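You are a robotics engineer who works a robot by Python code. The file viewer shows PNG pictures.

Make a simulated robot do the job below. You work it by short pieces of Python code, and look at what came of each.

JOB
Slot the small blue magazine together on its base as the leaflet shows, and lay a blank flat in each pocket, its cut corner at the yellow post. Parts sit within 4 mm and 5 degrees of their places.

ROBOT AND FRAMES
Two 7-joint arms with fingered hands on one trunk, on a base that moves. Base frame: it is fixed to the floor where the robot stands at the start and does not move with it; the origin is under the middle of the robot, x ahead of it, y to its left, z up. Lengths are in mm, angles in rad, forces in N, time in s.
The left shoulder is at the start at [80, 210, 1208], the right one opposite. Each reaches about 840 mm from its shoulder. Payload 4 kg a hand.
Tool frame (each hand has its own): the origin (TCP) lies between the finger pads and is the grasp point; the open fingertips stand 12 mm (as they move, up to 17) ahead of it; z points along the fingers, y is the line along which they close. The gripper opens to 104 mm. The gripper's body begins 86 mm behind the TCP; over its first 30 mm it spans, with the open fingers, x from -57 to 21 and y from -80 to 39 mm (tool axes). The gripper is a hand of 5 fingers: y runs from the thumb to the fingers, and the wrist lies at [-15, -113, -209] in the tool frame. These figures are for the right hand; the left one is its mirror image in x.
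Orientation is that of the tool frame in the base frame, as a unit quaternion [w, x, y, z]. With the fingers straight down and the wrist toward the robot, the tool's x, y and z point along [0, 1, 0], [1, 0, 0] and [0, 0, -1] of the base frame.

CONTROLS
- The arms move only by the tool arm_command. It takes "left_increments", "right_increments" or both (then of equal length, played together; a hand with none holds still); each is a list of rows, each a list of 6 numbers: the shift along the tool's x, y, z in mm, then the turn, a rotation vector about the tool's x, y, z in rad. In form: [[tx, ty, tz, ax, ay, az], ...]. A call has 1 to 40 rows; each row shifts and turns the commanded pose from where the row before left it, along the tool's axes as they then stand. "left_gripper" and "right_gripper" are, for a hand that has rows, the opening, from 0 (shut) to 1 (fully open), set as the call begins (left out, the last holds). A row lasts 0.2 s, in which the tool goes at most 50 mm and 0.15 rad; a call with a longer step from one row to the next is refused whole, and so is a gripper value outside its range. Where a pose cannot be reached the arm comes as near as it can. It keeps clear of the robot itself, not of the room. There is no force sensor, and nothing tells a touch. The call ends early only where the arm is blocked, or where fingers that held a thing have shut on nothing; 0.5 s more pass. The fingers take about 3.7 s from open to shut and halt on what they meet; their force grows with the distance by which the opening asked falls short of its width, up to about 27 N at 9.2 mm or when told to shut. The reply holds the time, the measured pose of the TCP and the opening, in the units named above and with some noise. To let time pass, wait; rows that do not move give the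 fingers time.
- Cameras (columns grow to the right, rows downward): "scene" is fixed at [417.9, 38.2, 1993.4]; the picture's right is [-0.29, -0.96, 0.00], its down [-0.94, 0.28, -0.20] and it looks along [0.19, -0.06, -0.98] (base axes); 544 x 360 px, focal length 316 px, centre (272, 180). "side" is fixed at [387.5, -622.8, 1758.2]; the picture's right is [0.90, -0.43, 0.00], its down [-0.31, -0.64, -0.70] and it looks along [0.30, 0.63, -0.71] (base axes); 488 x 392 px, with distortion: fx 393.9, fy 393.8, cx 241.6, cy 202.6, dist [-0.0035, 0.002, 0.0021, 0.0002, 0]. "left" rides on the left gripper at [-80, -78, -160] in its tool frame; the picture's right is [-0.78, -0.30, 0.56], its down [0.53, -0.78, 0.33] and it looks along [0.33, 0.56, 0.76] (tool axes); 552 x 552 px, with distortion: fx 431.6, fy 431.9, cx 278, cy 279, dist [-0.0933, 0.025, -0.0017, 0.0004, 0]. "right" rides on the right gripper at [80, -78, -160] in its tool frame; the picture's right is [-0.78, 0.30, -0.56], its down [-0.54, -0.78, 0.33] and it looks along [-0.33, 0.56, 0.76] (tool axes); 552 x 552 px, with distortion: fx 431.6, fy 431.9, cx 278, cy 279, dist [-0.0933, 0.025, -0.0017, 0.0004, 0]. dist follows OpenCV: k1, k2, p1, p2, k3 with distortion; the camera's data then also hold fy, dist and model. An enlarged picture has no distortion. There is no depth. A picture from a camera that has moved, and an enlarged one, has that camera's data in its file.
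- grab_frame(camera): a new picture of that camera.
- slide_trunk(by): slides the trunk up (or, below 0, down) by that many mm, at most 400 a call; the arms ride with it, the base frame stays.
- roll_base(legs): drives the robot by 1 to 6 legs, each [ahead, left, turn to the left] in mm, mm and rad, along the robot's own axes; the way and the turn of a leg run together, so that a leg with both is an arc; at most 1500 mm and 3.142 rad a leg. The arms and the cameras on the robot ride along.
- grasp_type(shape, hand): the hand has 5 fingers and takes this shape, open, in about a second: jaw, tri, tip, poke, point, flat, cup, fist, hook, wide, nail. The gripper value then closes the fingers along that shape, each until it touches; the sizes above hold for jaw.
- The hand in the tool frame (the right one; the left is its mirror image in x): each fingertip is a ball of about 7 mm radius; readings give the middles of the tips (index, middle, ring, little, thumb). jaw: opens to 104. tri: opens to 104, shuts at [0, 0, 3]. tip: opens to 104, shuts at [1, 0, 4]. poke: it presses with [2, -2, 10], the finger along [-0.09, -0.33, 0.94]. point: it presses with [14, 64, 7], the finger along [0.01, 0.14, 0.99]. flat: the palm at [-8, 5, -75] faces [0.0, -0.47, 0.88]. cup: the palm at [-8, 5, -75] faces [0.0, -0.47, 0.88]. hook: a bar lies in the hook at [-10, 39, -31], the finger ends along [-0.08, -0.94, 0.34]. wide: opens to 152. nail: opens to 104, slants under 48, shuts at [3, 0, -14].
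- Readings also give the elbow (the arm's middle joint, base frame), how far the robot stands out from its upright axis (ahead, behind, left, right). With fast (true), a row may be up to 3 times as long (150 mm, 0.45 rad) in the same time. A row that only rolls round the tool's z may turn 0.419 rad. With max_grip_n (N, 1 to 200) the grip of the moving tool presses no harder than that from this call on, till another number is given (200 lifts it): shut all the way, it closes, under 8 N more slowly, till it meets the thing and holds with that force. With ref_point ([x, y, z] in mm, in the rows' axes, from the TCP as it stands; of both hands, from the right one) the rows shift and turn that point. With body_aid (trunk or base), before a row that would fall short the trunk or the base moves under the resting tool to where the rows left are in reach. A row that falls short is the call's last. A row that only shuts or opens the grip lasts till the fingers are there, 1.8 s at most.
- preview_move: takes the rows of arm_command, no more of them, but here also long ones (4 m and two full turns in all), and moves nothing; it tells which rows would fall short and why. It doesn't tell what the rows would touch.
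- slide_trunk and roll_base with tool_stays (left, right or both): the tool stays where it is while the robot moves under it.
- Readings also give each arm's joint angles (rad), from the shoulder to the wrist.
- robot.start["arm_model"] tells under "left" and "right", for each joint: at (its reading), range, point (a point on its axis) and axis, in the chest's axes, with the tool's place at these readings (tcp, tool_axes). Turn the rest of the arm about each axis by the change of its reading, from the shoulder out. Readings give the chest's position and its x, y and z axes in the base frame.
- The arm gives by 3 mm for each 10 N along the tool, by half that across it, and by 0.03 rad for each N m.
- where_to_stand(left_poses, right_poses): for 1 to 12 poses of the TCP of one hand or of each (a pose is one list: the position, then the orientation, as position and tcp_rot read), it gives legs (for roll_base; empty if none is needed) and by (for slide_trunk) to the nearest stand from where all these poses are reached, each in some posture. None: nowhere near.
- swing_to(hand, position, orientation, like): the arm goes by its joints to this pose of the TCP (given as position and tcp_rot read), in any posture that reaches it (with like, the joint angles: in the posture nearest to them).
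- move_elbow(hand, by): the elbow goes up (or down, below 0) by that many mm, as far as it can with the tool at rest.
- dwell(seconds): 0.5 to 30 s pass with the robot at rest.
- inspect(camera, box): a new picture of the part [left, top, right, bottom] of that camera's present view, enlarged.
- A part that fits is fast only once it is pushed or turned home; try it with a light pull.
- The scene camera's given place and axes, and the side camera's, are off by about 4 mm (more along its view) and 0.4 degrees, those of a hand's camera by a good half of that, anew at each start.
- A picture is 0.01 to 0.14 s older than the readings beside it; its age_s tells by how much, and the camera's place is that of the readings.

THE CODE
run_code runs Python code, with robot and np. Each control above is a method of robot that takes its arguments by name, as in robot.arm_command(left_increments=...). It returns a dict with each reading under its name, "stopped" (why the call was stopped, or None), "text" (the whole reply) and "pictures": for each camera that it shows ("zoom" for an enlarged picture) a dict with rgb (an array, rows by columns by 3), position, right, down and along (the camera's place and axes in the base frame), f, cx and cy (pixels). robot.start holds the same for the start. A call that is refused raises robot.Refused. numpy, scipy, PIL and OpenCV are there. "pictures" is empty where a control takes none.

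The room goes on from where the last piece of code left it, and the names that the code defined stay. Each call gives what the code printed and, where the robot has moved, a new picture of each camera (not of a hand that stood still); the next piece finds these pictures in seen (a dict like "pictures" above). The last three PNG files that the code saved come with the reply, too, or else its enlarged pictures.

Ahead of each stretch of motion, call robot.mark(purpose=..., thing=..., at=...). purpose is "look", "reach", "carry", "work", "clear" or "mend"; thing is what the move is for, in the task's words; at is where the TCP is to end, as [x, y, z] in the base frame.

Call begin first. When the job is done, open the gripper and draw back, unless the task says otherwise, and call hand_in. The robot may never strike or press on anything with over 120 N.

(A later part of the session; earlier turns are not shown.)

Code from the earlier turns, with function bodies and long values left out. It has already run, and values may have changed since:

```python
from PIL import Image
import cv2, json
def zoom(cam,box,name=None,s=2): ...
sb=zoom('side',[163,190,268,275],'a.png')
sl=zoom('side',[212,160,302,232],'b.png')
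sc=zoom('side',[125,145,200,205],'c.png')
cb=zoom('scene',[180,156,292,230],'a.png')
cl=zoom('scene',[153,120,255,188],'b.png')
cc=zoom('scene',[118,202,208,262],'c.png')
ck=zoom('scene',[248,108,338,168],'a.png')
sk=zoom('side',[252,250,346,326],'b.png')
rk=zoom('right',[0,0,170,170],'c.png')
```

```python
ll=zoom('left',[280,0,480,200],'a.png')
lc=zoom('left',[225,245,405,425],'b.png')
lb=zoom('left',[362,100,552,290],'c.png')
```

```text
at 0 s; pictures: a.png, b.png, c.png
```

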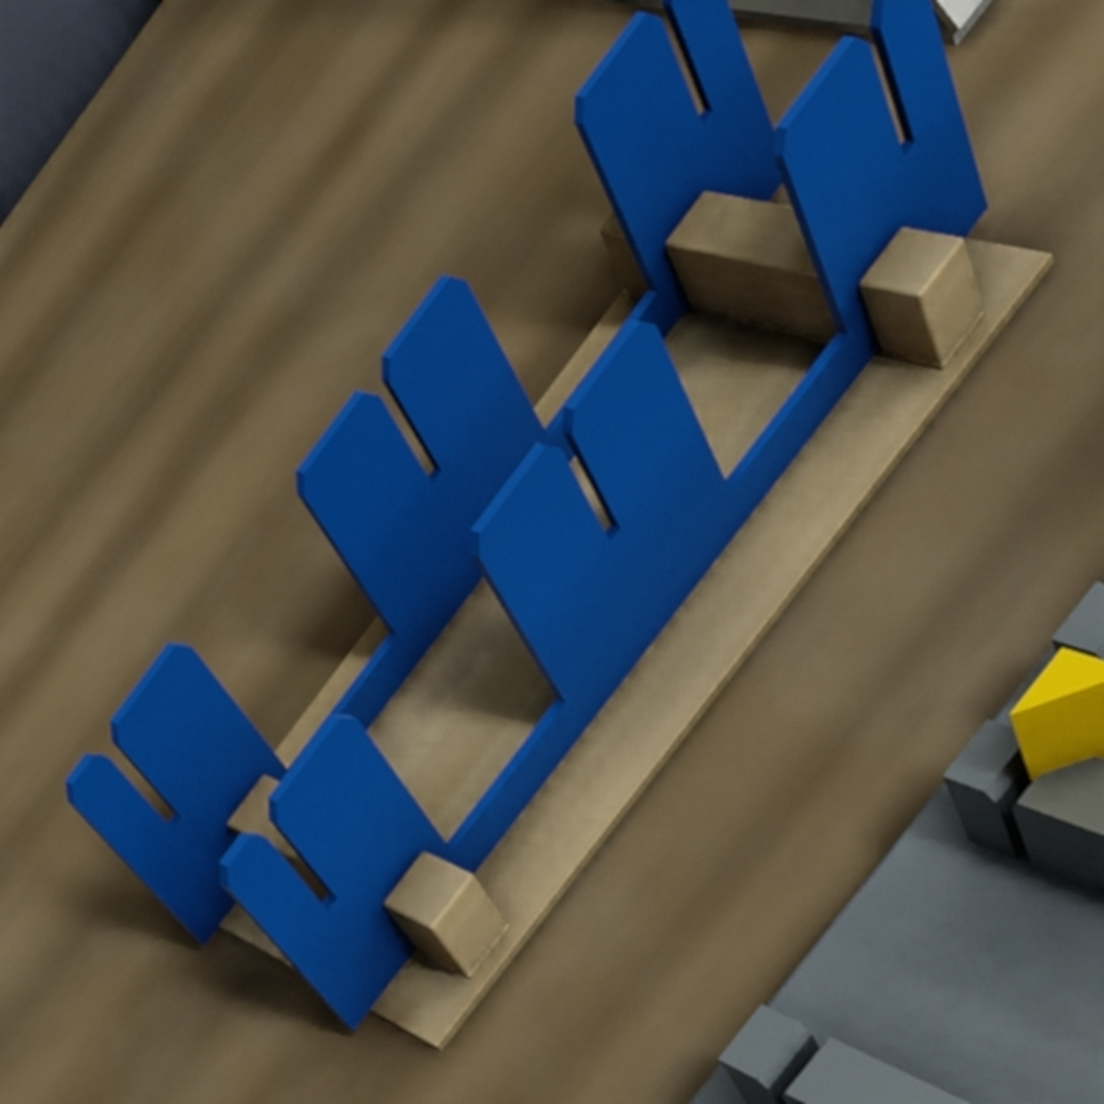

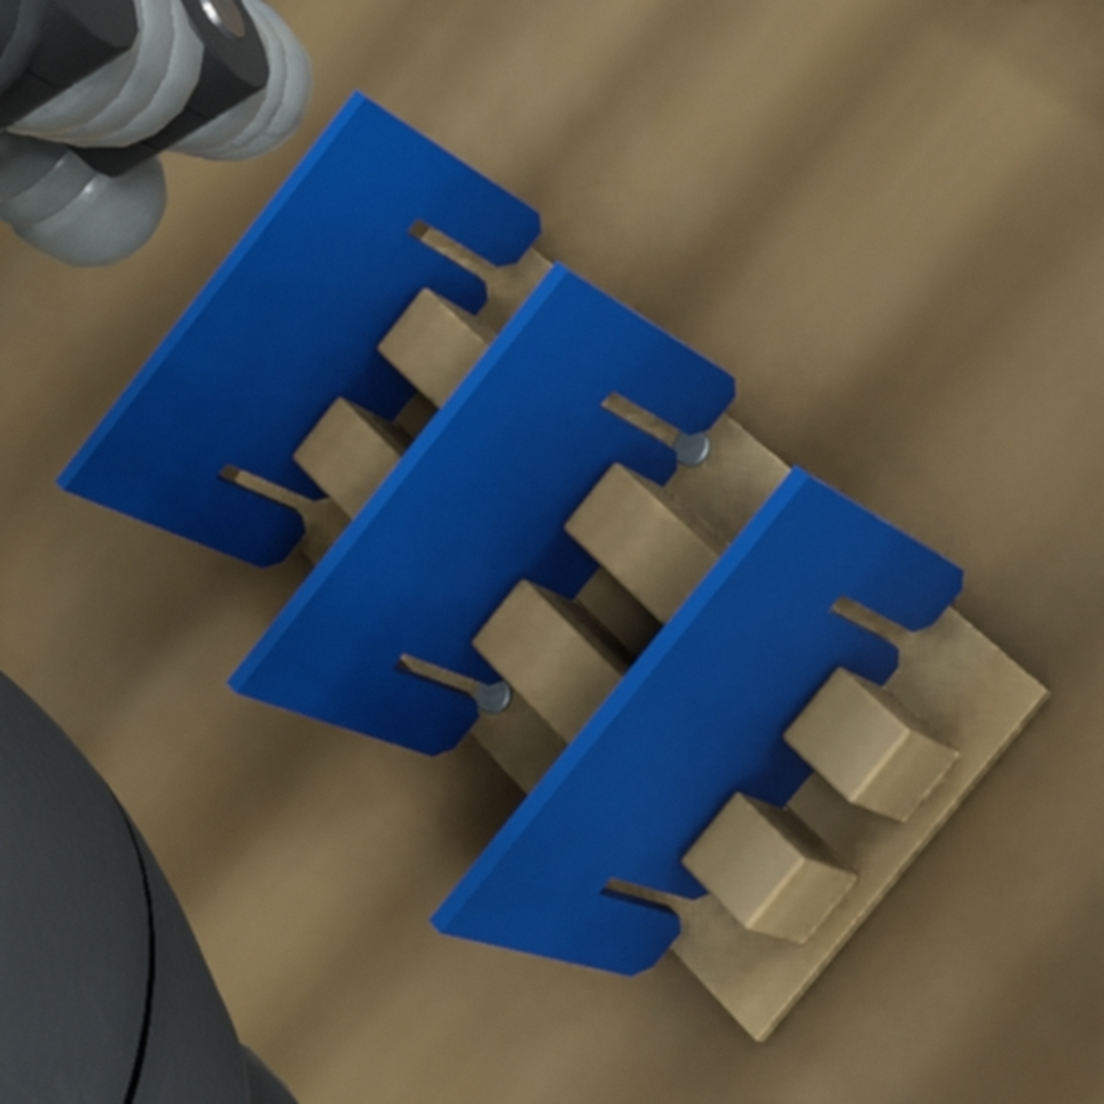

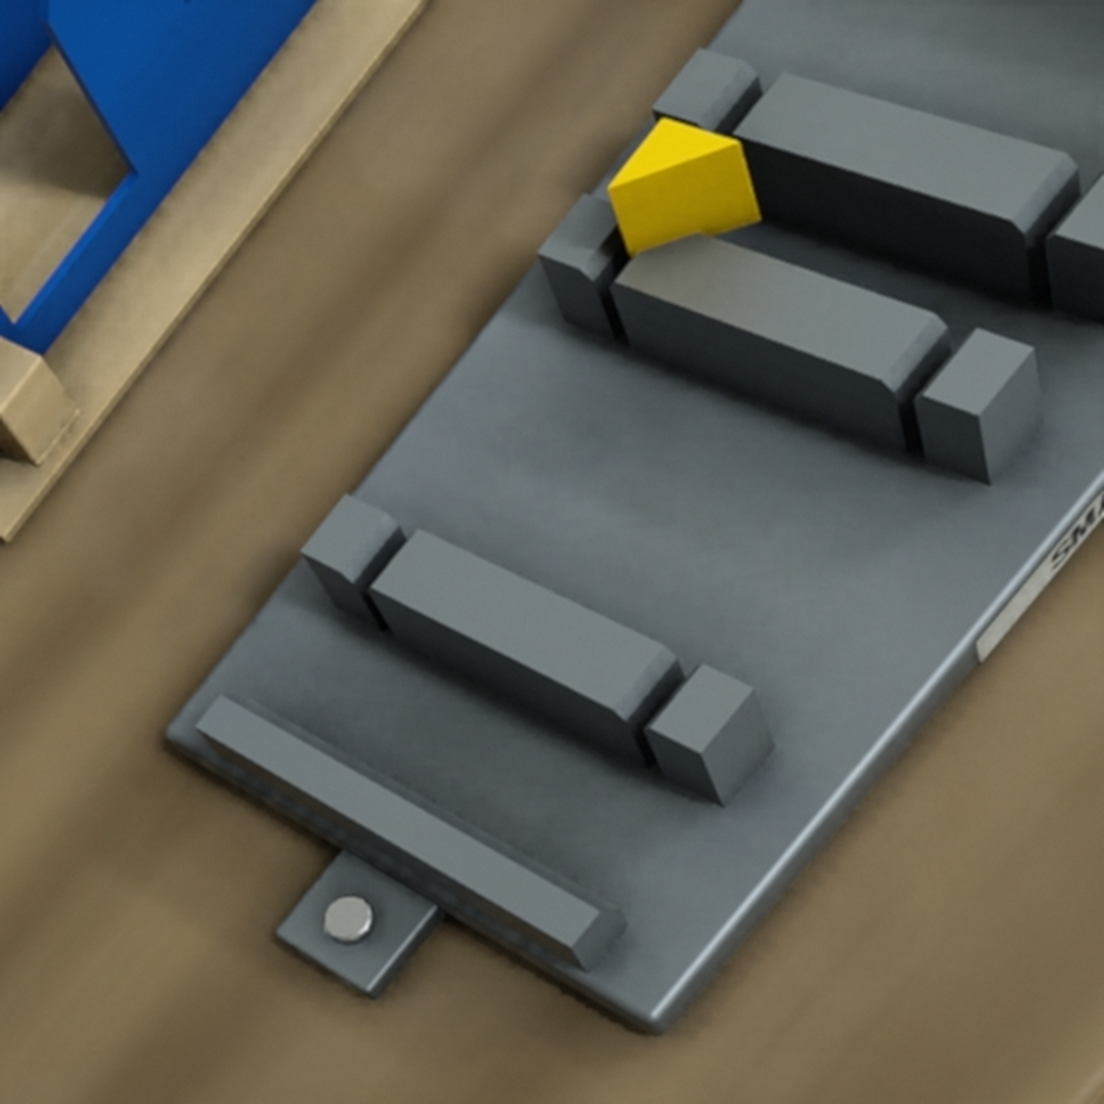

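```python
np.set_printoptions(precision=2,suppress=True,linewidth=160)
from scipy.spatial.transform import Rotation as Rot
from scipy.optimize import least_squares
def ray(p,uv,s=2):
    u,v=uv[0]/s,uv[1]/s
    d=p['right']*(u-p['cx'])/p['f']+p['down']*(v-p['cy'])/p.get('fy',p['f'])+p['along']
    return np.array(p['position'],float),d/np.linalg.norm(d)
def tri(obs,s=2):
    A=np.zeros((3,3));b=np.zeros(3);rs=[]
    for p,uv in obs:
        o,d=ray(p,uv,s);M=np.eye(3)-np.outer(d,d);A+=M;b+=M@o;rs.append((o,M))
    X=np.linalg.solve(A,b)
    return X,np.array([np.linalg.norm(M@(X-o)) for o,M in rs])
def proj(p,X,s=2):
    X=np.asarray(X,float)-p['position'];z=X@p['along']
    return np.stack([(X@p['right']/z*p['f']+p['cx'])*s,(X@p['down']/z*p.get('fy',p['f'])+p['cy'])*s],-1)
def onz(p,uv,z,s=2):
    o,d=ray(p,uv,s);return o+d*(z-o[2])/d[2]
for p in (sb,sl,sc,sk):p['cam']='side'
for p in (cb,cl,cc,ck):p['cam']='scene'
for p in (ll,lc,lb):p['cam']='left'
rk['cam']='right'
P={
'boltL':[(cb,(218,609)),(lb,(348,918))],
'boltR':[(cb,(845,119)),(sb,(814,654))],
'y1a':[(cb,(437,310)),(sb,(486,229)),(lb,(608,190))],
'y1b':[(cb,(471,283)),(sb,(521,254)),(lb,(660,119))],
'y1c':[(cb,(497,316)),(sb,(486,270)),(lb,(740,141))],
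'y2a':[(cb,(668,131)),(sb,(731,400))],
'y2b':[(cb,(702,104)),(sb,(767,425))],
'y2c':[(cb,(727,137)),(sb,(733,445))],
'eLa':[(cb,(168,486)),(sb,(288,98)),(lb,(196,726))],
'eLb':[(cb,(184,473)),(sb,(304,108)),(lb,(220,696))],
'eLc':[(cb,(333,667)),(sb,(105,252)),(lb,(598,909))],
'eLd':[(cb,(316,679)),(sb,(89,238)),(lb,(571,947))],
'eRa':[(cb,(742,43)),(sb,(876,512))],
'eRb':[(cb,(727,55)),(sb,(858,499))],
'eRc':[(cb,(876,236)),(sb,(657,673))],
'eRd':[(cb,(891,224)),(sb,(676,686))],
'b1n_a':[(cb,(396,610)),(sb,(162,277)),(lb,(701,753))],
'b1n_b':[(cb,(425,586)),(sb,(188,296)),(lb,(752,687))],
'b2n_a':[(cb,(555,485)),(sb,(313,392)),(lb,(979,416))],
'b2n_b':[(cb,(583,462)),(sb,(341,413)),(lb,(1032,348))],
'b3n_a':[(cb,(629,427)),(sb,(387,445))],
'b3n_b':[(cb,(657,404)),(sb,(417,468))],
'b4n_a':[(cb,(783,305)),(sb,(552,571))],
'b4n_b':[(cb,(811,282)),(sb,(584,595))],
'b1f_a':[(cb,(247,416)),(sb,(358,130)),(lb,(301,551))],
'b1f_b':[(cb,(276,393)),(sb,(388,149)),(lb,(346,493))],
# long rack
'rk1':[(cl,(386,690)),(sl,(61,376)),(ll,(440,1046))],
'rk2':[(cl,(908,292)),(sl,(644,759)),(ll,(1052,255))],
'c1a':[(cl,(375,600)),(sl,(149,309)),(ll,(386,903))],
'c1b':[(cl,(412,572)),(sl,(185,334)),(ll,(425,852))],
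'c1c':[(cl,(441,609)),(sl,(147,361)),(ll,(473,875))],
'c1d':[(cl,(404,636)),(sl,(110,336)),(ll,(433,927))],
'c2a':[(cl,(790,285)),(sl,(604,602)),(ll,(860,286))],
'c2b':[(cl,(825,259)),(sl,(645,631)),(ll,(904,227))],
'c2c':[(cl,(853,294)),(sl,(606,662)),(ll,(963,237))],
'c2d':[(cl,(818,321)),(sl,(564,633)),(ll,(921,297))],
'Ln_botL':[(cl,(331,653)),(sl,(95,320)),(ll,(354,1031))],
'Ln_botR':[(cl,(886,233)),(sl,(716,724)),(ll,(988,207))],
'Lf_botL':[(cl,(227,521)),(sl,(229,223)),(ll,(204,945))],
'Lf_botR':[(cl,(783,108)),(sl,(846,607))],
# cross plates top corners (mid thickness)
'C3L':[(cc,(205,328)),(sc,(508,108)),(lc,(61,485))],
'C3R':[(cc,(486,114)),(sc,(747,263)),(lc,(361,93))],
'C2L':[(cc,(328,499)),(sc,(325,216)),(lc,(232,687))],
'C2R':[(cc,(608,282)),(sc,(565,378)),(lc,(562,266))],
'C1L':[(sc,(134,329)),(lc,(436,926))],
'C1R':[(cc,(733,452)),(sc,(372,500)),(lc,(800,470))],
'crk':[(cc,(831,539)),(sc,(324,750)),(lc,(1049,691))],
# blanks
'Kf1':[(ck,(528,66)),(sk,(857,276)),(rk,(591,283))],
'Kf2':[(ck,(632,202)),(sk,(721,403)),(rk,(521,472))],
'Kf3':[(ck,(431,336)),(sk,(486,220)),(rk,(58,249))],
'Kf4':[(ck,(333,320)),(sk,(476,121))],
'Kf5':[(ck,(270,235)),(sk,(559,51))],
'Kn1':[(ck,(580,597)),(sk,(207,406))],
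'Kn2':[(ck,(452,470)),(sk,(328,259))],
'Kn3':[(ck,(628,306)),(sk,(585,415)),(rk,(368,518))],
'Kn4':[(ck,(729,309)),(sk,(619,524)),(rk,(487,654))],
'Kn5':[(ck,(807,383)),(sk,(545,623)),(rk,(470,802))],
'krk':[(ck,(871,482)),(sk,(455,757)),(rk,(423,1005))],
}
T={}
for k,o in P.items():
    X,e=tri(o);T[k]=X;print(k,X,e)
```

```text
boltL [570.99 241.07 878.47] [5.78 5.78]
boltR [697.41 -25.81 836.84] [5.42 5.42]
y1a [655.99 131.42 901.72] [9.73 5.78 5.78]
y1b [662.12 117.01 901.65] [9.81 5.79 5.66]
y1c [646.87 111.37 904.87] [9.39 6.44 5.88]
y2a [700.67  41.02 885.64] [5.59 5.59]
y2b [706.28  26.13 886.84] [5.26 5.26]
y2c [691.27  20.72 890.55] [5.92 5.92]
eLa [629.09 246.71 868.1 ] [9.88 5.26 6.07]
eLb [632.08 239.67 868.2 ] [10.09  5.48  6.22]
eLc [547.78 205.08 868.68] [10.26  6.01  6.15]
eLd [544.82 212.5  868.88] [9.58 5.91 6.08]
eRa [733.91   4.28 853.18] [5.55 5.55]
eRb [730.96  11.14 853.55] [5.6 5.6]
eRc [645.74 -22.87 854.41] [4.99 4.99]
eRd [648.73 -29.69 854.37] [5.17 5.17]
b1n_a [559.08 176.61 879.25] [9.73 5.93 6.02]
b1n_b [563.9  163.9  880.91] [9.79 5.76 6.11]
b2n_a [585.66 109.06 880.53] [9.85 6.18 5.89]
b2n_b [590.49  96.6  881.68] [10.1   6.15  6.06]
b3n_a [601.46  86.1  866.48] [5.64 5.64]
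b3n_b [606.75  73.84 865.81] [5.56 5.56]
b4n_a [628.98  18.51 865.42] [5.49 5.49]
b4n_b [634.26   6.01 865.23] [5.39 5.39]
b1f_a [642.44 210.63 880.12] [9.22 4.73 5.83]
b1f_b [647.78 197.78 880.5 ] [9.79 5.17 6.14]
rk1 [716.83 260.87 846.26] [10.18  5.23  6.12]
rk2 [801.45  46.36 850.28] [10.85  6.38  6.18]
c1a [742.46 251.69 871.86] [10.6   5.77  6.01]
c1b [748.12 237.3  871.79] [10.37  5.61  5.85]
c1c [732.61 230.99 872.13] [10.31  5.77  5.77]
c1d [726.97 245.36 872.2 ] [10.25  5.63  5.9 ]
c2a [808.56  85.31 873.42] [10.54  6.27  5.8 ]
c2b [813.82  70.65 874.05] [10.84  6.27  6.01]
c2c [798.26  64.64 874.64] [10.76  6.19  6.05]
c2d [792.52  79.1  874.16] [10.62  6.23  6.08]
Ln_botL [734.79 276.17 849.19] [9.86 5.35 5.57]
Ln_botR [824.89  47.87 852.32] [11.2   6.69  6.03]
Lf_botL [791.42 299.44 848.97] [10.29  5.16  6.  ]
Lf_botR [889.3   80.14 833.22] [6.08 6.08]
C3L [606.49 462.49 913.15] [8.76 4.31 5.17]
C3R [641.14 371.34 916.68] [8.92 4.51 5.27]
C2L [549.91 440.06 912.32] [8.25 4.39 5.02]
C2R [584.95 349.03 916.01] [8.9  4.78 5.47]
C1L [495.24 411.55 915.06] [2.59 2.59]
C1R [528.49 326.33 915.75] [8.62 4.75 5.61]
crk [502.48 323.57 842.63] [9.26 5.47 6.41]
Kf1 [ 873.72 -181.22  859.39] [9.2  4.78 5.7 ]
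Kf2 [ 820.19 -198.38  859.04] [8.73 4.46 5.34]
Kf3 [ 795.89 -123.52  858.62] [8.22 4.74 5.23]
Kf4 [810.98 -93.78 849.75] [5.62 5.62]
Kf5 [844.35 -83.   849.11] [5.68 5.68]
Kn1 [ 701.56 -140.92  849.86] [5.65 5.65]
Kn2 [ 752.54 -115.05  849.43] [5.42 5.42]
Kn3 [ 787.66 -186.53  858.26] [8.59 3.82 5.54]
Kn4 [ 777.89 -216.78  858.18] [8.91 4.24 5.39]
Kn5 [ 747.19 -232.3   857.57] [8.28 3.73 5.12]
krk [ 715.68 -245.59  838.65] [8.47 3.71 5.3 ]
at 0 s; pictures: none, as the robot has not moved
```

```python
CAMS=['scene','side','left','right']
SIG={'scene':(4,4,6,.007),'side':(4,4,6,.007),'left':(2.0,2.0,3,.004),'right':(2.0,2.0,3,.004)}
def orth(p):
    R=np.stack([p['right'],p['down'],p['along']],1);U,_,V=np.linalg.svd(R);return U@V
def corr(p,c):
    R=orth(p);q=dict(p);q['position']=np.array(p['position'])+R@c[:3]
    R2=R@Rot.from_rotvec(c[3:6]).as_matrix();q['right'],q['down'],q['along']=R2.T;return q
keys=list(P)
groups=[['boltL','boltR'],['eLa','eLb','eLc','eLd','eRa','eRb','eRc','eRd'],[k for k in keys if k[0]=='b' and k[1] in '1234'],['rk1','rk2','crk','krk','Ln_botL','Ln_botR','Lf_botL','Lf_botR'],[k for k in keys if k[:2] in('c1','c2')],[k for k in keys if k[0]=='C'],[k for k in keys if k[0]=='K']]
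def res(x):
    C={c:x[6*i:6*i+6] for i,c in enumerate(CAMS)};X=x[24:].reshape(-1,3);r=[]
    cache={}
    for i,k in enumerate(keys):
        for p,uv in P[k]:
            if id(p) not in cache: cache[id(p)]=corr(p,C[p['cam']])
            r+=list((proj(cache[id(p)],X[i])-np.array(uv)-.5)/1.5)
    for c in CAMS:
        s=SIG[c];r+=list(C[c]/np.array([s[0],s[1],s[2],s[3],s[3],s[3]]))
    for g in groups:
        z=np.array([X[keys.index(k),2] for k in g]);r+=list((z-z.mean())/.2)
    return np.array(r)
x0=np.concatenate([np.zeros(24)]+[T[k] for k in keys])
s=least_squares(res,x0,loss='soft_l1',x_scale='jac')
CC={c:s.x[6*i:6*i+6] for i,c in enumerate(CAMS)}
for c in CAMS:print(c,CC[c][:3],np.degrees(CC[c][3:]))
X=s.x[24:].reshape(-1,3);T={k:X[i] for i,k in enumerate(keys)}
for k in keys:print(k,T[k],np.array([np.linalg.norm(proj(corr(p,CC[p['cam']]),T[k])-uv-.5) for p,uv in P[k]]))
cov=np.linalg.inv(s.jac.T@s.jac);print(np.sqrt(np.diag(cov))[24:30])
```

```text
scene [ 1.34 -0.16 -1.38] [ 0.34  0.44 -0.08]
side [-1.2  -3.02 -1.79] [-0.09 -0.28 -0.04]
left [-0.26 -1.2   1.72] [-0.22 -0.06  0.01]
right [-0.78  1.16 -0.13] [-0.13  0.   -0.08]
boltL [579.12 238.19 858.02] [0.95 0.43]
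boltR [690.61 -35.86 858.02] [0.35 0.28]
y1a [653.64 128.39 905.39] [0.61 0.37 0.25]
y1b [660.   114.2  905.25] [0.84 1.42 1.11]
y1c [644.94 108.13 906.52] [0.79 8.09 1.37]
y2a [693.92  30.28 905.08] [0.56 0.46]
y2b [699.4   15.66 906.3 ] [0.48 0.4 ]
y2c [684.87  10.3  909.99] [1.98 1.25]
eLa [625.6  241.92 874.56] [0.26 0.58 0.25]
eLb [628.57 234.92 874.55] [0.92 0.39 0.42]
eLc [545.72 200.72 874.57] [3.23 1.02 1.14]
eLd [542.33 208.08 874.57] [0.46 1.57 0.33]
eRa [726.24  -6.32 874.53] [0.74 0.75]
eRb [723.44   0.52 874.54] [0.45 0.43]
eRc [639.93 -32.8  874.57] [1.35 0.93]
eRd [642.94 -39.51 874.57] [0.74 0.57]
b1n_a [556.53 172.74 885.14] [0.3  1.89 0.9 ]
b1n_b [561.91 160.16 885.27] [0.73 1.15 1.  ]
b2n_a [583.58 106.07 885.11] [0.69 2.22 1.1 ]
b2n_b [588.87  93.5  885.23] [1.06 1.05 0.94]
b3n_a [596.52  74.61 885.24] [1.16 1.27]
b3n_b [601.63  62.35 885.22] [0.7  0.64]
b4n_a [623.54   7.91 885.22] [0.52 0.45]
b4n_b [628.71  -4.42 885.21] [0.2  0.17]
b1f_a [639.42 206.65 885.22] [2.36 2.75 0.29]
b1f_b [644.9  193.82 885.24] [1.5  1.87 0.64]
rk1 [712.09 255.75 853.89] [1.38 2.5  2.57]
rk2 [798.95  43.85 853.88] [1.21 1.39 2.81]
c1a [738.56 247.41 877.06] [1.52 0.85 0.43]
c1b [744.2  233.23 877.02] [0.64 0.68 0.67]
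c1c [728.98 227.06 877.05] [1.43 0.76 0.41]
c1d [723.27 241.2  877.08] [0.77 1.51 0.44]
c2a [805.86  82.82 876.94] [0.5  1.28 2.18]
c2b [811.47  68.23 877.02] [0.67 1.41 0.47]
c2c [796.23  62.18 877.09] [0.96 1.24 1.54]
c2d [790.17  76.59 877.03] [0.8  0.95 1.57]
Ln_botL [731.05 271.94 854.08] [2.83 2.12 1.21]
Ln_botR [823.26  45.56 854.1 ] [1.62 1.06 2.58]
Lf_botL [787.05 294.82 854.06] [0.38 1.99 1.17]
Lf_botR [878.87  68.74 854.01] [0.57 0.63]
C3L [600.35 451.   925.3 ] [0.91 0.37 0.55]
C3R [635.96 363.91 925.33] [1.37 0.33 0.63]
C2L [544.7  428.46 925.33] [0.23 0.43 0.19]
C2R [580.4  341.51 925.32] [0.53 0.84 0.66]
C1L [489.05 405.84 925.34] [0.41 0.19]
C1R [524.84 319.01 925.34] [0.54 0.63 0.37]
crk [499.08 315.69 853.93] [1.37 1.6  0.93]
Kf1 [ 865.83 -186.7   870.78] [1.03 0.8  0.21]
Kf2 [ 812.79 -203.69  870.83] [0.72 0.43 0.7 ]
Kf3 [ 788.46 -130.01  870.83] [0.77 2.38 0.84]
Kf4 [ 802.32 -102.3   870.83] [0.56 0.45]
Kf5 [834.83 -91.77 870.8 ] [0.7  0.76]
Kn1 [ 695.09 -148.85  870.84] [0.89 0.81]
Kn2 [ 744.89 -123.4   870.82] [0.68 0.57]
Kn3 [ 780.32 -192.52  870.81] [1.34 2.54 2.17]
Kn4 [ 770.75 -222.13  870.83] [1.13 0.96 0.26]
Kn5 [ 740.16 -237.51  870.85] [0.95 1.14 0.36]
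krk [ 708.56 -250.88  854.  ] [0.61 0.97 0.83]
[2.62 2.45 3.97 2.77 1.96 3.97]
at 0 s; pictures: none, as the robot has not moved
```

```python
from PIL import ImageDraw
th=np.arctan2(*(T['boltR']-T['boltL'])[:2]*[1,-1]);print(np.degrees(th))
U=np.array([np.cos(th),np.sin(th),0]);V=np.array([-np.sin(th),np.cos(th),0]);Z=np.array([0,0,1.]);A=-V
O=(T['boltL']+T['boltR'])/2;O[2]=0
for k in keys: print(k,np.array([(T[k]-O)@A,(T[k]-O)@U,T[k][2]]),end='; ')
def cp(p):return corr(p,CC[p['cam']])
def rect(p,o,ex,ey,xr,yr,sc_,name,grid=10):
    q=cp(p);xs=np.arange(xr[0],xr[1],1/sc_);ys=np.arange(yr[1],yr[0],-1/sc_)
    G=o+xs[None,:,None]*ex+ys[:,None,None]*ey
    uv=(proj(q,G,1)-.5).astype(np.float32)
    im=Image.fromarray(cv2.remap(p['rgb'],uv[...,0],uv[...,1],cv2.INTER_CUBIC));d=ImageDraw.Draw(im,'RGBA')
    for x in range(int(np.ceil(xr[0]/grid))*grid,int(xr[1]),grid):
        d.line([((x-xr[0])*sc_,0),((x-xr[0])*sc_,im.height)],fill=(255,255,255,60));d.text(((x-xr[0])*sc_+2,2),str(x),fill=(255,255,0,255))
    for y in range(int(np.ceil(yr[0]/grid))*grid,int(yr[1]),grid):
        d.line([(0,(yr[1]-y)*sc_),(im.width,(yr[1]-y)*sc_)],fill=(255,255,255,60));d.text((2,(yr[1]-y)*sc_+1),str(y),fill=(255,255,0,255))
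    if name:im.save(name)
    return im
o=(T['Ln_botL']+T['Ln_botR'])/2
rect(sl,o,A,Z,(-130,130),(-8,78),6,'a.png')
o=(T['C1L']+T['C1R'])/2-2*U;o[2]=854
rect(lc,o,A,Z,(-55,55),(-8,80),10,'b.png')
rect(cb,O+885.2*Z,A,U,(-150,150),(-65,65),5,'c.png')
sc0=dict(robot.start['pictures']['scene'],cam='scene');sd0=dict(robot.start['pictures']['side'],cam='side')
print()
for uv in [(107,334),(381,117),(17,192)]:
    X=onz(cp(sc0),uv,850,1);print(X,X@U,X@V)
print(O@U,O@V)
print(tri([(cp(sc0),(270,351)),(cp(sd0),(35,388))],1))
```

```text
22.135794477345833
boltL [-147.93   -0.    858.02]; boltR [147.93   0.   858.02]; y1a [-18.15  27.65 905.39]; y1b [ -2.6   28.2  905.25]; y1c [ -2.66  11.95 906.52]; y2a [ 87.92  27.99 905.08]; y2b [103.52  27.56 906.3 ]; y2c [103.01  12.08 909.99]; eLa [-133.87   44.46  874.56]; eLb [-126.27   44.57  874.55]; eLc [-125.81  -45.07  874.57]; eLd [-133.9   -45.43  874.57]; eRa [133.99  44.14 874.53]; eRb [126.6   44.12 874.54]; eRc [126.   -45.78 874.57]; eRd [133.35 -45.52 874.57]; b1n_a [-95.81 -45.59 885.14]; b1n_b [-82.14 -45.35 885.27]; b2n_a [-23.87 -45.66 885.11]; b2n_b [-10.23 -45.5  885.23]; b3n_a [ 10.15 -45.52 885.24]; b3n_b [ 23.43 -45.42 885.22]; b4n_a [ 82.11 -45.63 885.22]; b4n_b [ 95.48 -45.49 885.21]; b1f_a [-95.99  43.96 885.22]; b1f_b [-82.05  44.21 885.24]; rk1 [-114.09  129.78  853.89]; rk2 [114.92 130.4  853.88]; c1a [-96.39 151.16 877.06]; c1b [-81.13 151.04 877.02]; c1c [-81.15 134.62 877.05]; c1d [-96.4  134.66 877.08]; c2a [ 81.43 151.48 876.94]; c2b [ 97.05 151.18 877.02]; c2c [ 96.91 134.78 877.09]; c2d [ 81.29 134.6  877.03]; Ln_botL [-121.94  153.44  854.08]; Ln_botR [122.49 153.56 854.1 ]; Lf_botL [-122.04  213.94  854.06]; Lf_botR [121.98 213.8  854.01]; C3L [-337.05   99.84  925.3 ]; C3R [-242.96  100.01  925.33]; C2L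 [-337.14   39.81  925.33]; C2R [-243.16   40.11  925.32]; C1L [-337.16  -20.27  925.34]; C1R [-243.25  -19.83  925.34]; crk [-249.88  -44.95  853.93]; Kf1 [353.68 105.47 870.78]; Kf2 [349.43  49.94 870.83]; Kf3 [272.01  55.17 870.83]; Kf4 [251.57  78.45 870.83]; Kf5 [254.06 112.53 870.8 ]; Kn1 [254.28 -38.42 870.84]; Kn2 [249.47  17.3  870.82]; Kn3 [326.84  24.07 870.81]; Kn4 [350.66   4.05 870.83]; Kn5 [353.38 -30.08 870.85]; krk [353.87 -64.39 854.  ]; 
[299.73 640.12 850.  ] 518.8398190430969 480.00397447586425
[ 761.31 -517.78  850.  ] 510.0945488819498 -766.4798883551586
[869.88 862.85 850.  ] 1130.8907163678296 471.47372620034525
626.19101783853 -145.51037182182216
(array([-77.51, 183.79, 255.92]), array([1.65, 1.65]))
at 0 s; pictures: a.png, b.png, c.png
```

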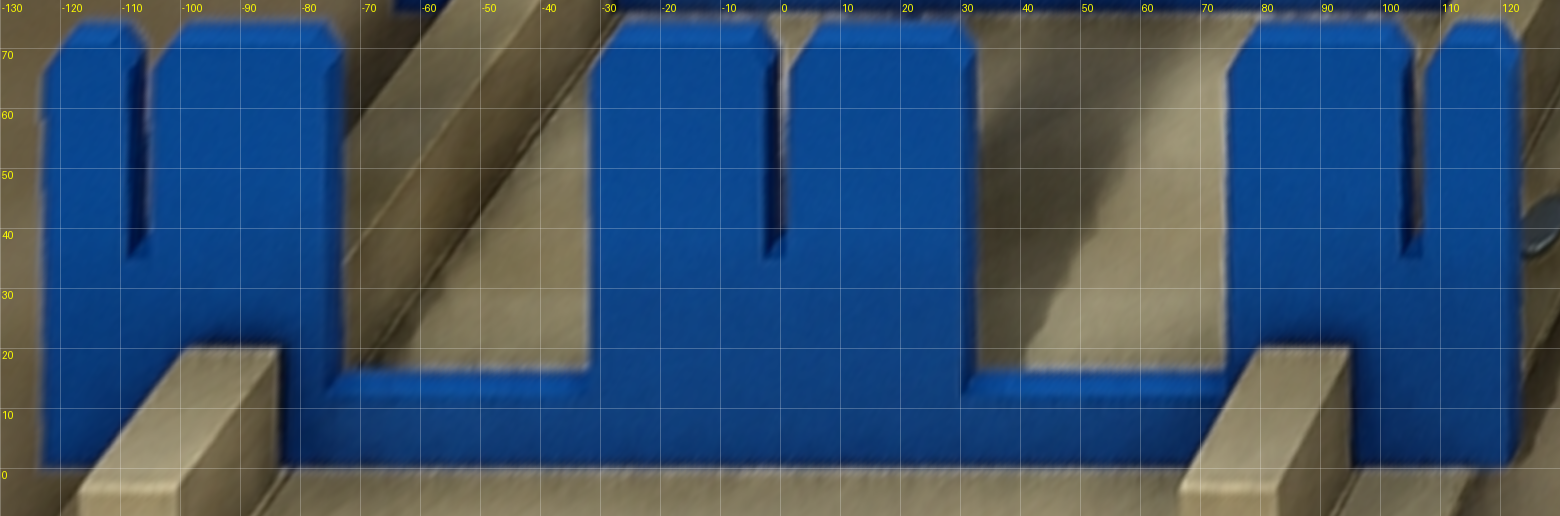

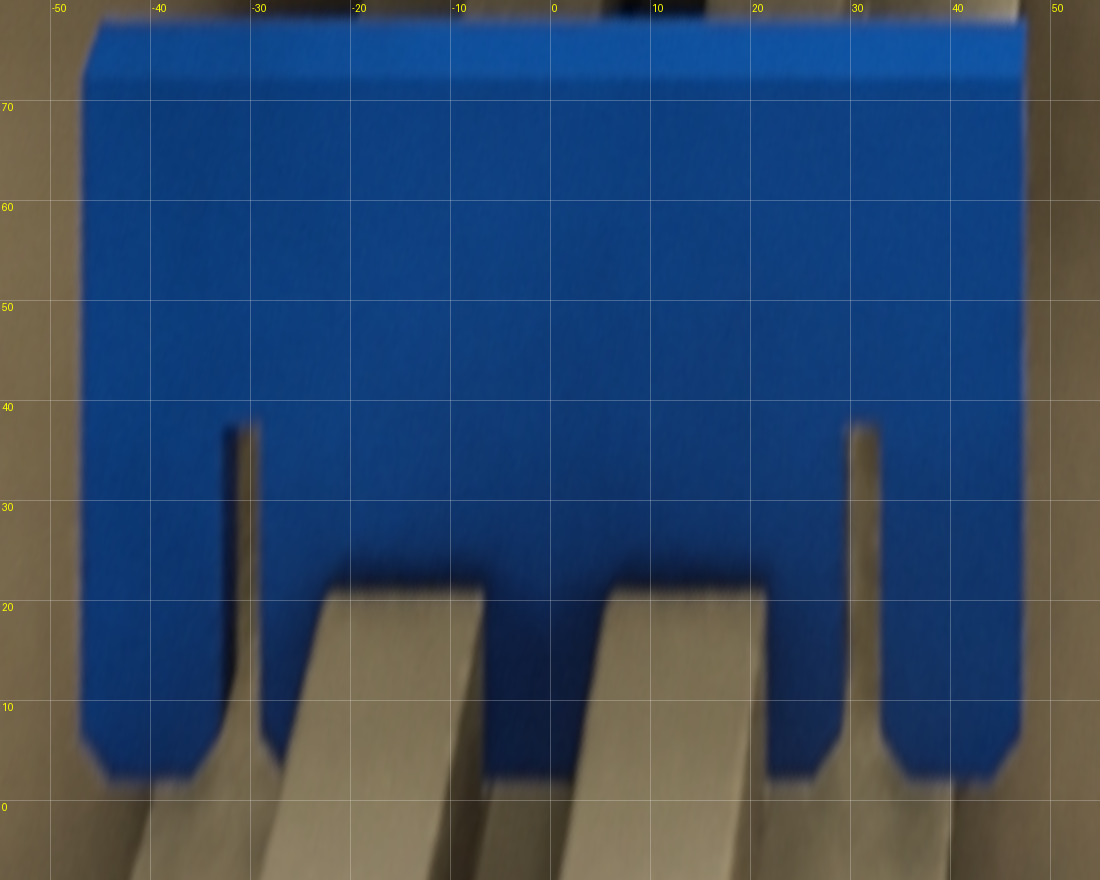

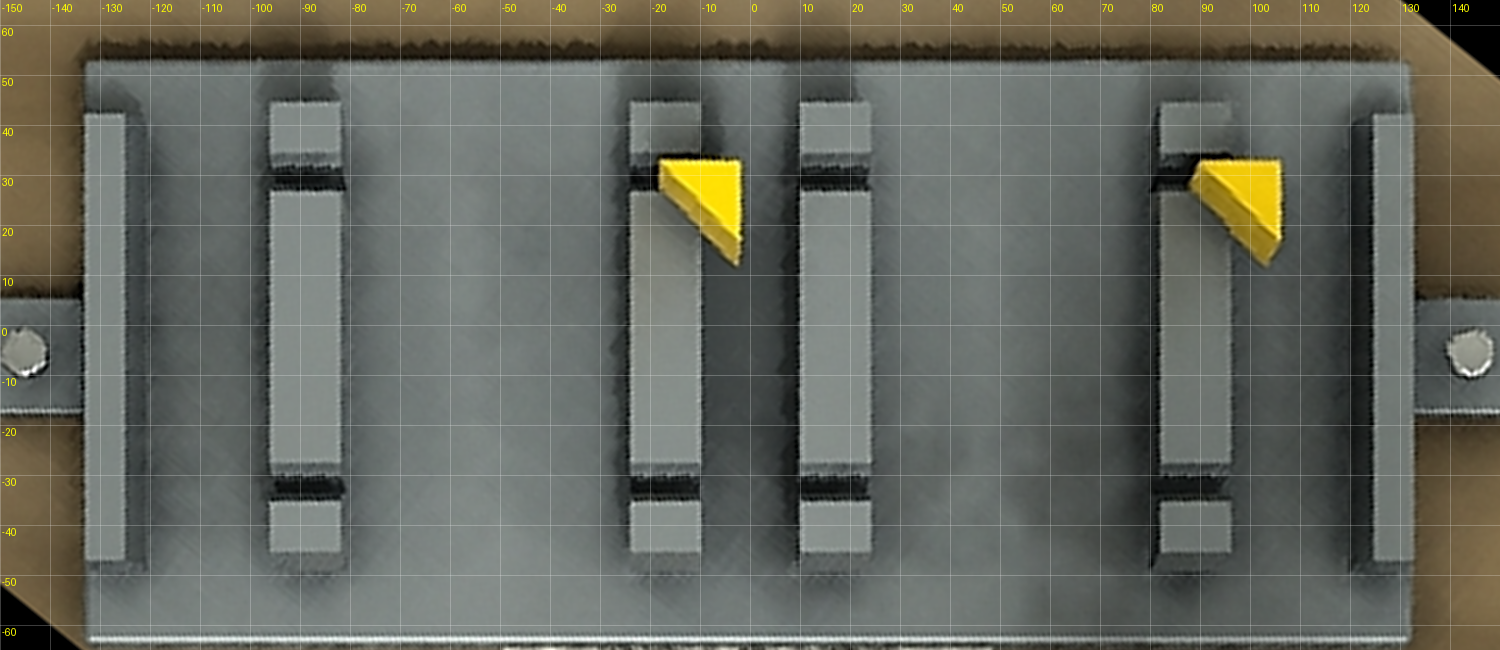

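```python
from scipy.ndimage import map_coordinates, gaussian_filter
def prism(poly,axis,lo,hi):
    poly=np.array(poly,float)
    def m(p,w):
        return {'x':[w,p[0],p[1]],'y':[p[0],w,p[1]],'z':[p[0],p[1],w]}[axis]
    a=np.array([m(p,lo) for p in poly]);b=np.array([m(p,hi) for p in poly]);n=len(poly)
    F=[a,b]+[np.array([a[i],a[(i+1)%n],b[(i+1)%n],b[i]]) for i in range(n)]
    E=[(a[i],a[(i+1)%n]) for i in range(n)]+[(b[i],b[(i+1)%n]) for i in range(n)]+[(a[i],b[i]) for i in range(n)]
    return F,E
def merge(L): return [f for F,E in L for f in F],[e for F,E in L for e in E]
D=dict(t=3.,H=70.,sw=3.5,L=122.,win0=31.,win1=75.,wz=13.,cw=47.,bh=22.,bo=45.,bc=3.75,eh=12.,e0=126.,e1=134.,yh=42.,kt=4.,kc=22.,kl=50.,kw=28.,bw=7.,y0=2.5,y1=18.5,y2=28.,y3=12.)
def m_long(D):
    H=D['H'];s=D['sw']/2;L=D['L'];w0=D['win0'];w1=D['win1']
    h=[(L,0),(L,H-4),(L-3,H),(106+s+3,H),(106+s,H-4),(106+s,H/2),(106-s,H/2),(106-s,H-4),(106-s-3,H),(w1+3,H),(w1,H-4),(w1,D['wz']),(w0,D['wz']),(w0,H-4),(w0-3,H),(s+3,H),(s,H-4),(s,H/2)]
    return prism(h+[(-x,z) for x,z in h[::-1]],'y',-D['t']/2,D['t']/2)
def m_cross(D):
    H=D['H'];s=D['sw']/2;L=D['cw']
    h=[(31-s-3,0),(31-s,4),(31-s,H/2),(31+s,H/2),(31+s,4),(31+s+3,0),(L-3,0),(L,4),(L,H)]
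    return prism(h+[(-x,z) for x,z in h[::-1]],'y',-D['t']/2,D['t']/2)
def m_blank(D): # origin: middle of the top face
    l,w,c=D['kl'],D['kw'],D['kc']
    return prism([(-l,-w),(l,-w),(l,w-c),(l-c,w),(-l,w)],'z',-D['kt'],0)
def m_base(D): # origin: floor of the base, 22 below block tops
    L=[];c=D['bc'];h=22.;z0=h-D['bh'];s=1.75;bo=D['bo']
    for a in(-89,-17,17,89):
        lo,hi=a-D['bw'],a+D['bw']
        L.append(prism([(-31+s,z0),(31-s,z0),(31-s,h-3),(31-c,h),(-31+c,h),(-31+s,h-3)],'x',lo,hi))
        for g in(-1,1):L.append(prism([(g*(31+s),z0),(g*bo,z0),(g*bo,h),(g*(31+c),h),(g*(31+s),h-3)],'x',lo,hi))
    for g in(-1,1):L.append(prism([(g*122.5,z0),(g*D['e1'],z0),(g*D['e1'],D['eh']),(g*D['e0'],D['eh']),(g*122.5,D['eh']-5)],'y',-bo,bo))
    for a in(0,106):L.append(prism([(a-D['y1'],D['y2']),(a-D['y0'],D['y2']),(a-D['y0'],D['y3'])],'z',h,D['yh']))
    F,E=merge(L)
    E=[e for e in E if not(max(e[0][2],e[1][2])<=z0+.01) and not any(abs(max(e[0][2],e[1][2])-zz)<.01 for zz in(h-3,D['eh']-5))]
    return F,E
MOD={'long':m_long,'cross':m_cross,'blank':m_blank,'base':m_base}
def Tm(R,t):M=np.eye(4);M[:3,:3]=R;M[:3,3]=t;return M
def Rz(a):return Rot.from_rotvec([0,0,a]).as_matrix()
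def ap(M,X):return np.asarray(X)@M[:3,:3].T+M[:3,3]
def dT(c):return Tm(Rot.from_rotvec(c[3:6]).as_matrix(),c[:3])
RB=np.stack([A,U,Z],1)
def loc(a,b,z):return O+a*A+b*U+z*Z
def blankpose(p1,p2,p5):
    ex=p5-p1;ex[2]=0;ex/=np.linalg.norm(ex);return Tm(np.stack([ex,np.cross(Z,ex),Z],1),(p2+p5)/2)
B={'base':['base',Tm(RB,loc(0,-.5,863.2))],'Ln':['long',Tm(RB,loc(0,155,855))],'Lf':['long',Tm(RB,loc(0,215,855))],
'C1':['cross',Tm(RB,loc(-290.2,-20,855.3))],'C2':['cross',Tm(RB,loc(-290.1,40,855.3))],'C3':['cross',Tm(RB,loc(-290,100,855.3))],
'Kf':['blank',blankpose(T['Kf1'],T['Kf2'],T['Kf5'])],'Kn':['blank',blankpose(T['Kn1'],T['Kn2'],T['Kn5'])]}
def occluded(o,X,faces):
    d=X-o;Ld=np.linalg.norm(d,axis=1);occ=np.zeros(len(X),bool)
    for f in faces:
        n=np.cross(f,np.roll(f,-1,0)).sum(0);nn=np.linalg.norm(n)
        if nn<1e-6:continue
        n/=nn;den=d@n;den[np.abs(den)<1e-9]=1e-9;t=((f[0]-o)@n)/den
        idx=np.where((t>0)&((1-t)*Ld>.15)&~occ)[0]
        if not len(idx):continue
        k=np.argmax(np.abs(n));ax=[i for i in range(3) if i!=k]
        q=(o+d[idx]*t[idx,None])[:,ax];g=f[:,ax]
        bb=np.all((q>=g.min(0))&(q<=g.max(0)),1);idx=idx[bb];q=q[bb]
        if not len(idx):continue
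        ins=np.zeros(len(idx),bool)
        for a,b in zip(g,np.roll(g,-1,0)):
            if a[1]==b[1]:continue
            ins^=((a[1]>q[:,1])!=(b[1]>q[:,1]))&(q[:,0]<(b[0]-a[0])*(q[:,1]-a[1])/(b[1]-a[1])+a[0])
        occ[idx[ins]]=True
    return occ
def samples(q,names,B,D,step=3.):
    mods={k:MOD[k](D) for k in MOD}
    faces=[ap(M,f) for k,M in B.values() for f in mods[k][0]]
    out=[];h,w=q['rgb'].shape[:2]
    for nm in names:
        k,M=B[nm];E=np.array(mods[k][1]);ei=[];ts=[]
        Ew=ap(M,E);uv=proj(q,Ew,1);ln=np.linalg.norm(uv[:,1]-uv[:,0],axis=1)
        front=((Ew-q['position'])@q['along']>30).all(1)
        for i,l in enumerate(ln):
            if l<7 or l>6000 or not front[i]:continue
            t=np.linspace(2.5,l-2.5,max(1,int((l-5)/step)+1))/l;ei+=[i]*len(t);ts+=list(t)
        if not ei:continue
        ei=np.array(ei);ts=np.array(ts);X=Ew[ei,0]*(1-ts[:,None])+Ew[ei,1]*ts[:,None];p=proj(q,X,1)
        ok=(p[:,0]>5)&(p[:,0]<w-5)&(p[:,1]>5)&(p[:,1]<h-5)
        if not ok.any():continue
        ei,ts,X,p=ei[ok],ts[ok],X[ok],p[ok]
        ok=~occluded(q['position'],X,faces);ei,ts,X,p=ei[ok],ts[ok],X[ok],p[ok]
        if not ok.any():continue
        tg=(uv[ei,1]-uv[ei,0])/ln[ei,None]
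        out.append(dict(nm=nm,ei=ei,ts=ts,p=p,tg=tg,n=np.stack([-tg[:,1],tg[:,0]],1)))
    return out
from scipy.spatial import cKDTree
def measure(q,S,rng=3.,thr=3.,sep=2.5):
    im=q['rgb'].astype(float)
    Y=im@[.299,.587,.114];ch=[Y,.35*(im[...,2]-Y),.35*(im[...,0]-Y)]
    gx=[gaussian_filter(c,.7,order=(0,1)) for c in ch];gy=[gaussian_filter(c,.7,order=(1,0)) for c in ch]
    blue=gaussian_filter((im[...,2]-im[...,0])/(im[...,2]+im[...,0]+10),.6)
    if not S:return []
    allp=np.concatenate([s['p'] for s in S]);alln=np.concatenate([s['n'] for s in S]);tree=cKDTree(allp)
    off=np.arange(-rng-.5,rng+.51,.25);out=[]
    for s in S:
        N=len(s['p']);lo=np.full(N,-99.);hi=np.full(N,99.)
        for i,nb in enumerate(tree.query_ball_point(s['p'],2*rng+3)):
            nb=np.array(nb);dd=allp[nb]-s['p'][i];dn=dd@s['n'][i];m=(np.abs(dd@s['tg'][i])<2.2)&(np.abs(dn)>.05)
            if (m&(dn>0)).any():hi[i]=dn[m&(dn>0)].min()
            if (m&(dn<0)).any():lo[i]=dn[m&(dn<0)].max()
        G=s['p'][:,None,None,:]+off[None,:,None,None]*s['n'][:,None,None,:]+np.array([-1.,0,1])[None,None,:,None]*s['tg'][:,None,None,:]-.5
        co=[G[...,1],G[...,0]];gn=0;gt=0
        for a,b in zip(gx,gy):
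            a=map_coordinates(a,co,order=3,mode='nearest').mean(2);b=map_coordinates(b,co,order=3,mode='nearest').mean(2)
            gn=gn+(a*s['n'][:,:1]+b*s['n'][:,1:])**2;gt=gt+(a*s['tg'][:,:1]+b*s['tg'][:,1:])**2
        gn=np.sqrt(gn);gt=np.sqrt(gt)
        pk=np.zeros_like(gn,bool);pk[:,1:-1]=(gn[:,1:-1]>=gn[:,2:])&(gn[:,1:-1]>gn[:,:-2])
        pk&=(gn>thr)&(gt<.3*gn)&(off[None]>lo[:,None]/2)&(off[None]<hi[:,None]/2)
        sc_=np.where(pk,gn*np.exp(-.5*(off/rng)**2),0);j=sc_.argmax(1);ok=(sc_.max(1)>0)&(hi>sep)&(lo<-sep)
        j=np.clip(j,1,len(off)-2);I=np.arange(N);a,b,c=gn[I,j-1],gn[I,j],gn[I,j+1]
        o=off[j]+.25*np.clip(.5*(a-c)/(a-2*b+c-1e-9),-1,1);m=s['p']+o[:,None]*s['n']
        b1=map_coordinates(blue,(m+2*s['n']-.5).T[::-1],order=1,mode='nearest');b2=map_coordinates(blue,(m-2*s['n']-.5).T[::-1],order=1,mode='nearest')
        if s['nm'][0] in 'LC': ok&=np.maximum(b1,b2)>.3
        if s['nm'][0]=='K': ok&=((b1>.02)&(b1<.35))|((b2>.02)&(b2<.35))
        if ok.sum():out.append(dict(nm=s['nm'],ei=s['ei'][ok],ts=s['ts'][ok],m=m[ok],n=s['n'][ok],g=b[ok],o=o[ok]))
    return out
def pcam(p,CC_=None,HN_=None):
    CC_=CC if CC_ is None else CC_;HN_=HN if HN_ is None else HN_
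    c=CC_[p['cam']]
    if p.get('grp') in HN_:c=c+HN_[p['grp']]
    return corr(p,c)
HN={}
def overlay(p,names,name,s=2,meas=False):
    q=pcam(p);S=samples(q,names,B,D,step=2.5)
    im=Image.fromarray(p['rgb']);im=im.resize((im.width*s,im.height*s),Image.LANCZOS);d=ImageDraw.Draw(im)
    for t in S:
        for u,v in t['p']*s:d.rectangle([u-1,v-1,u,v],fill=(255,0,0))
    if meas:
        for t in measure(q,S):
            for u,v in t['m']*s:d.point([u-.5,v-.5],fill=(0,255,0))
    if name:im.save(name)
    return im
overlay(sb,['base','Ln'],'a.png');overlay(ll,['Ln','Lf','base'],'b.png');overlay(sk,['Kn','Kf'],'c.png')
for i in range(5):
    r=robot.inspect(camera='left',box=[280,0,480,200]);p=r['pictures']['zoom'];print(p['position'],p['along']*1000,p['f'],p['cx'],p['cy'],r.get('left_position'),r.get('left_tcp_rot'))
print(r['text'])
r=robot.grab_frame(camera='left');print(r['text'])
```

```text
[ 351.9  218.  1293. ] [ 555.   332.4 -762.5] 1113.0 -0.9 755.9 None None
[ 351.9  218.  1293. ] [ 555.   332.4 -762.5] 1113.0 -0.9 755.9 None None
[ 351.9  218.  1293. ] [ 555.   332.4 -762.5] 1113.0 -0.9 755.9 None None
[ 351.9  218.  1293. ] [ 555.   332.4 -762.5] 1113.0 -0.9 755.9 None None
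[ 351.9  218.  1293. ] [ 555.   332.4 -762.5] 1113.0 -0.9 755.9 None None
2.58 times; it has an f, cx and cy of its own
taken
at 0 s; pictures: a.png, b.png, c.png
```

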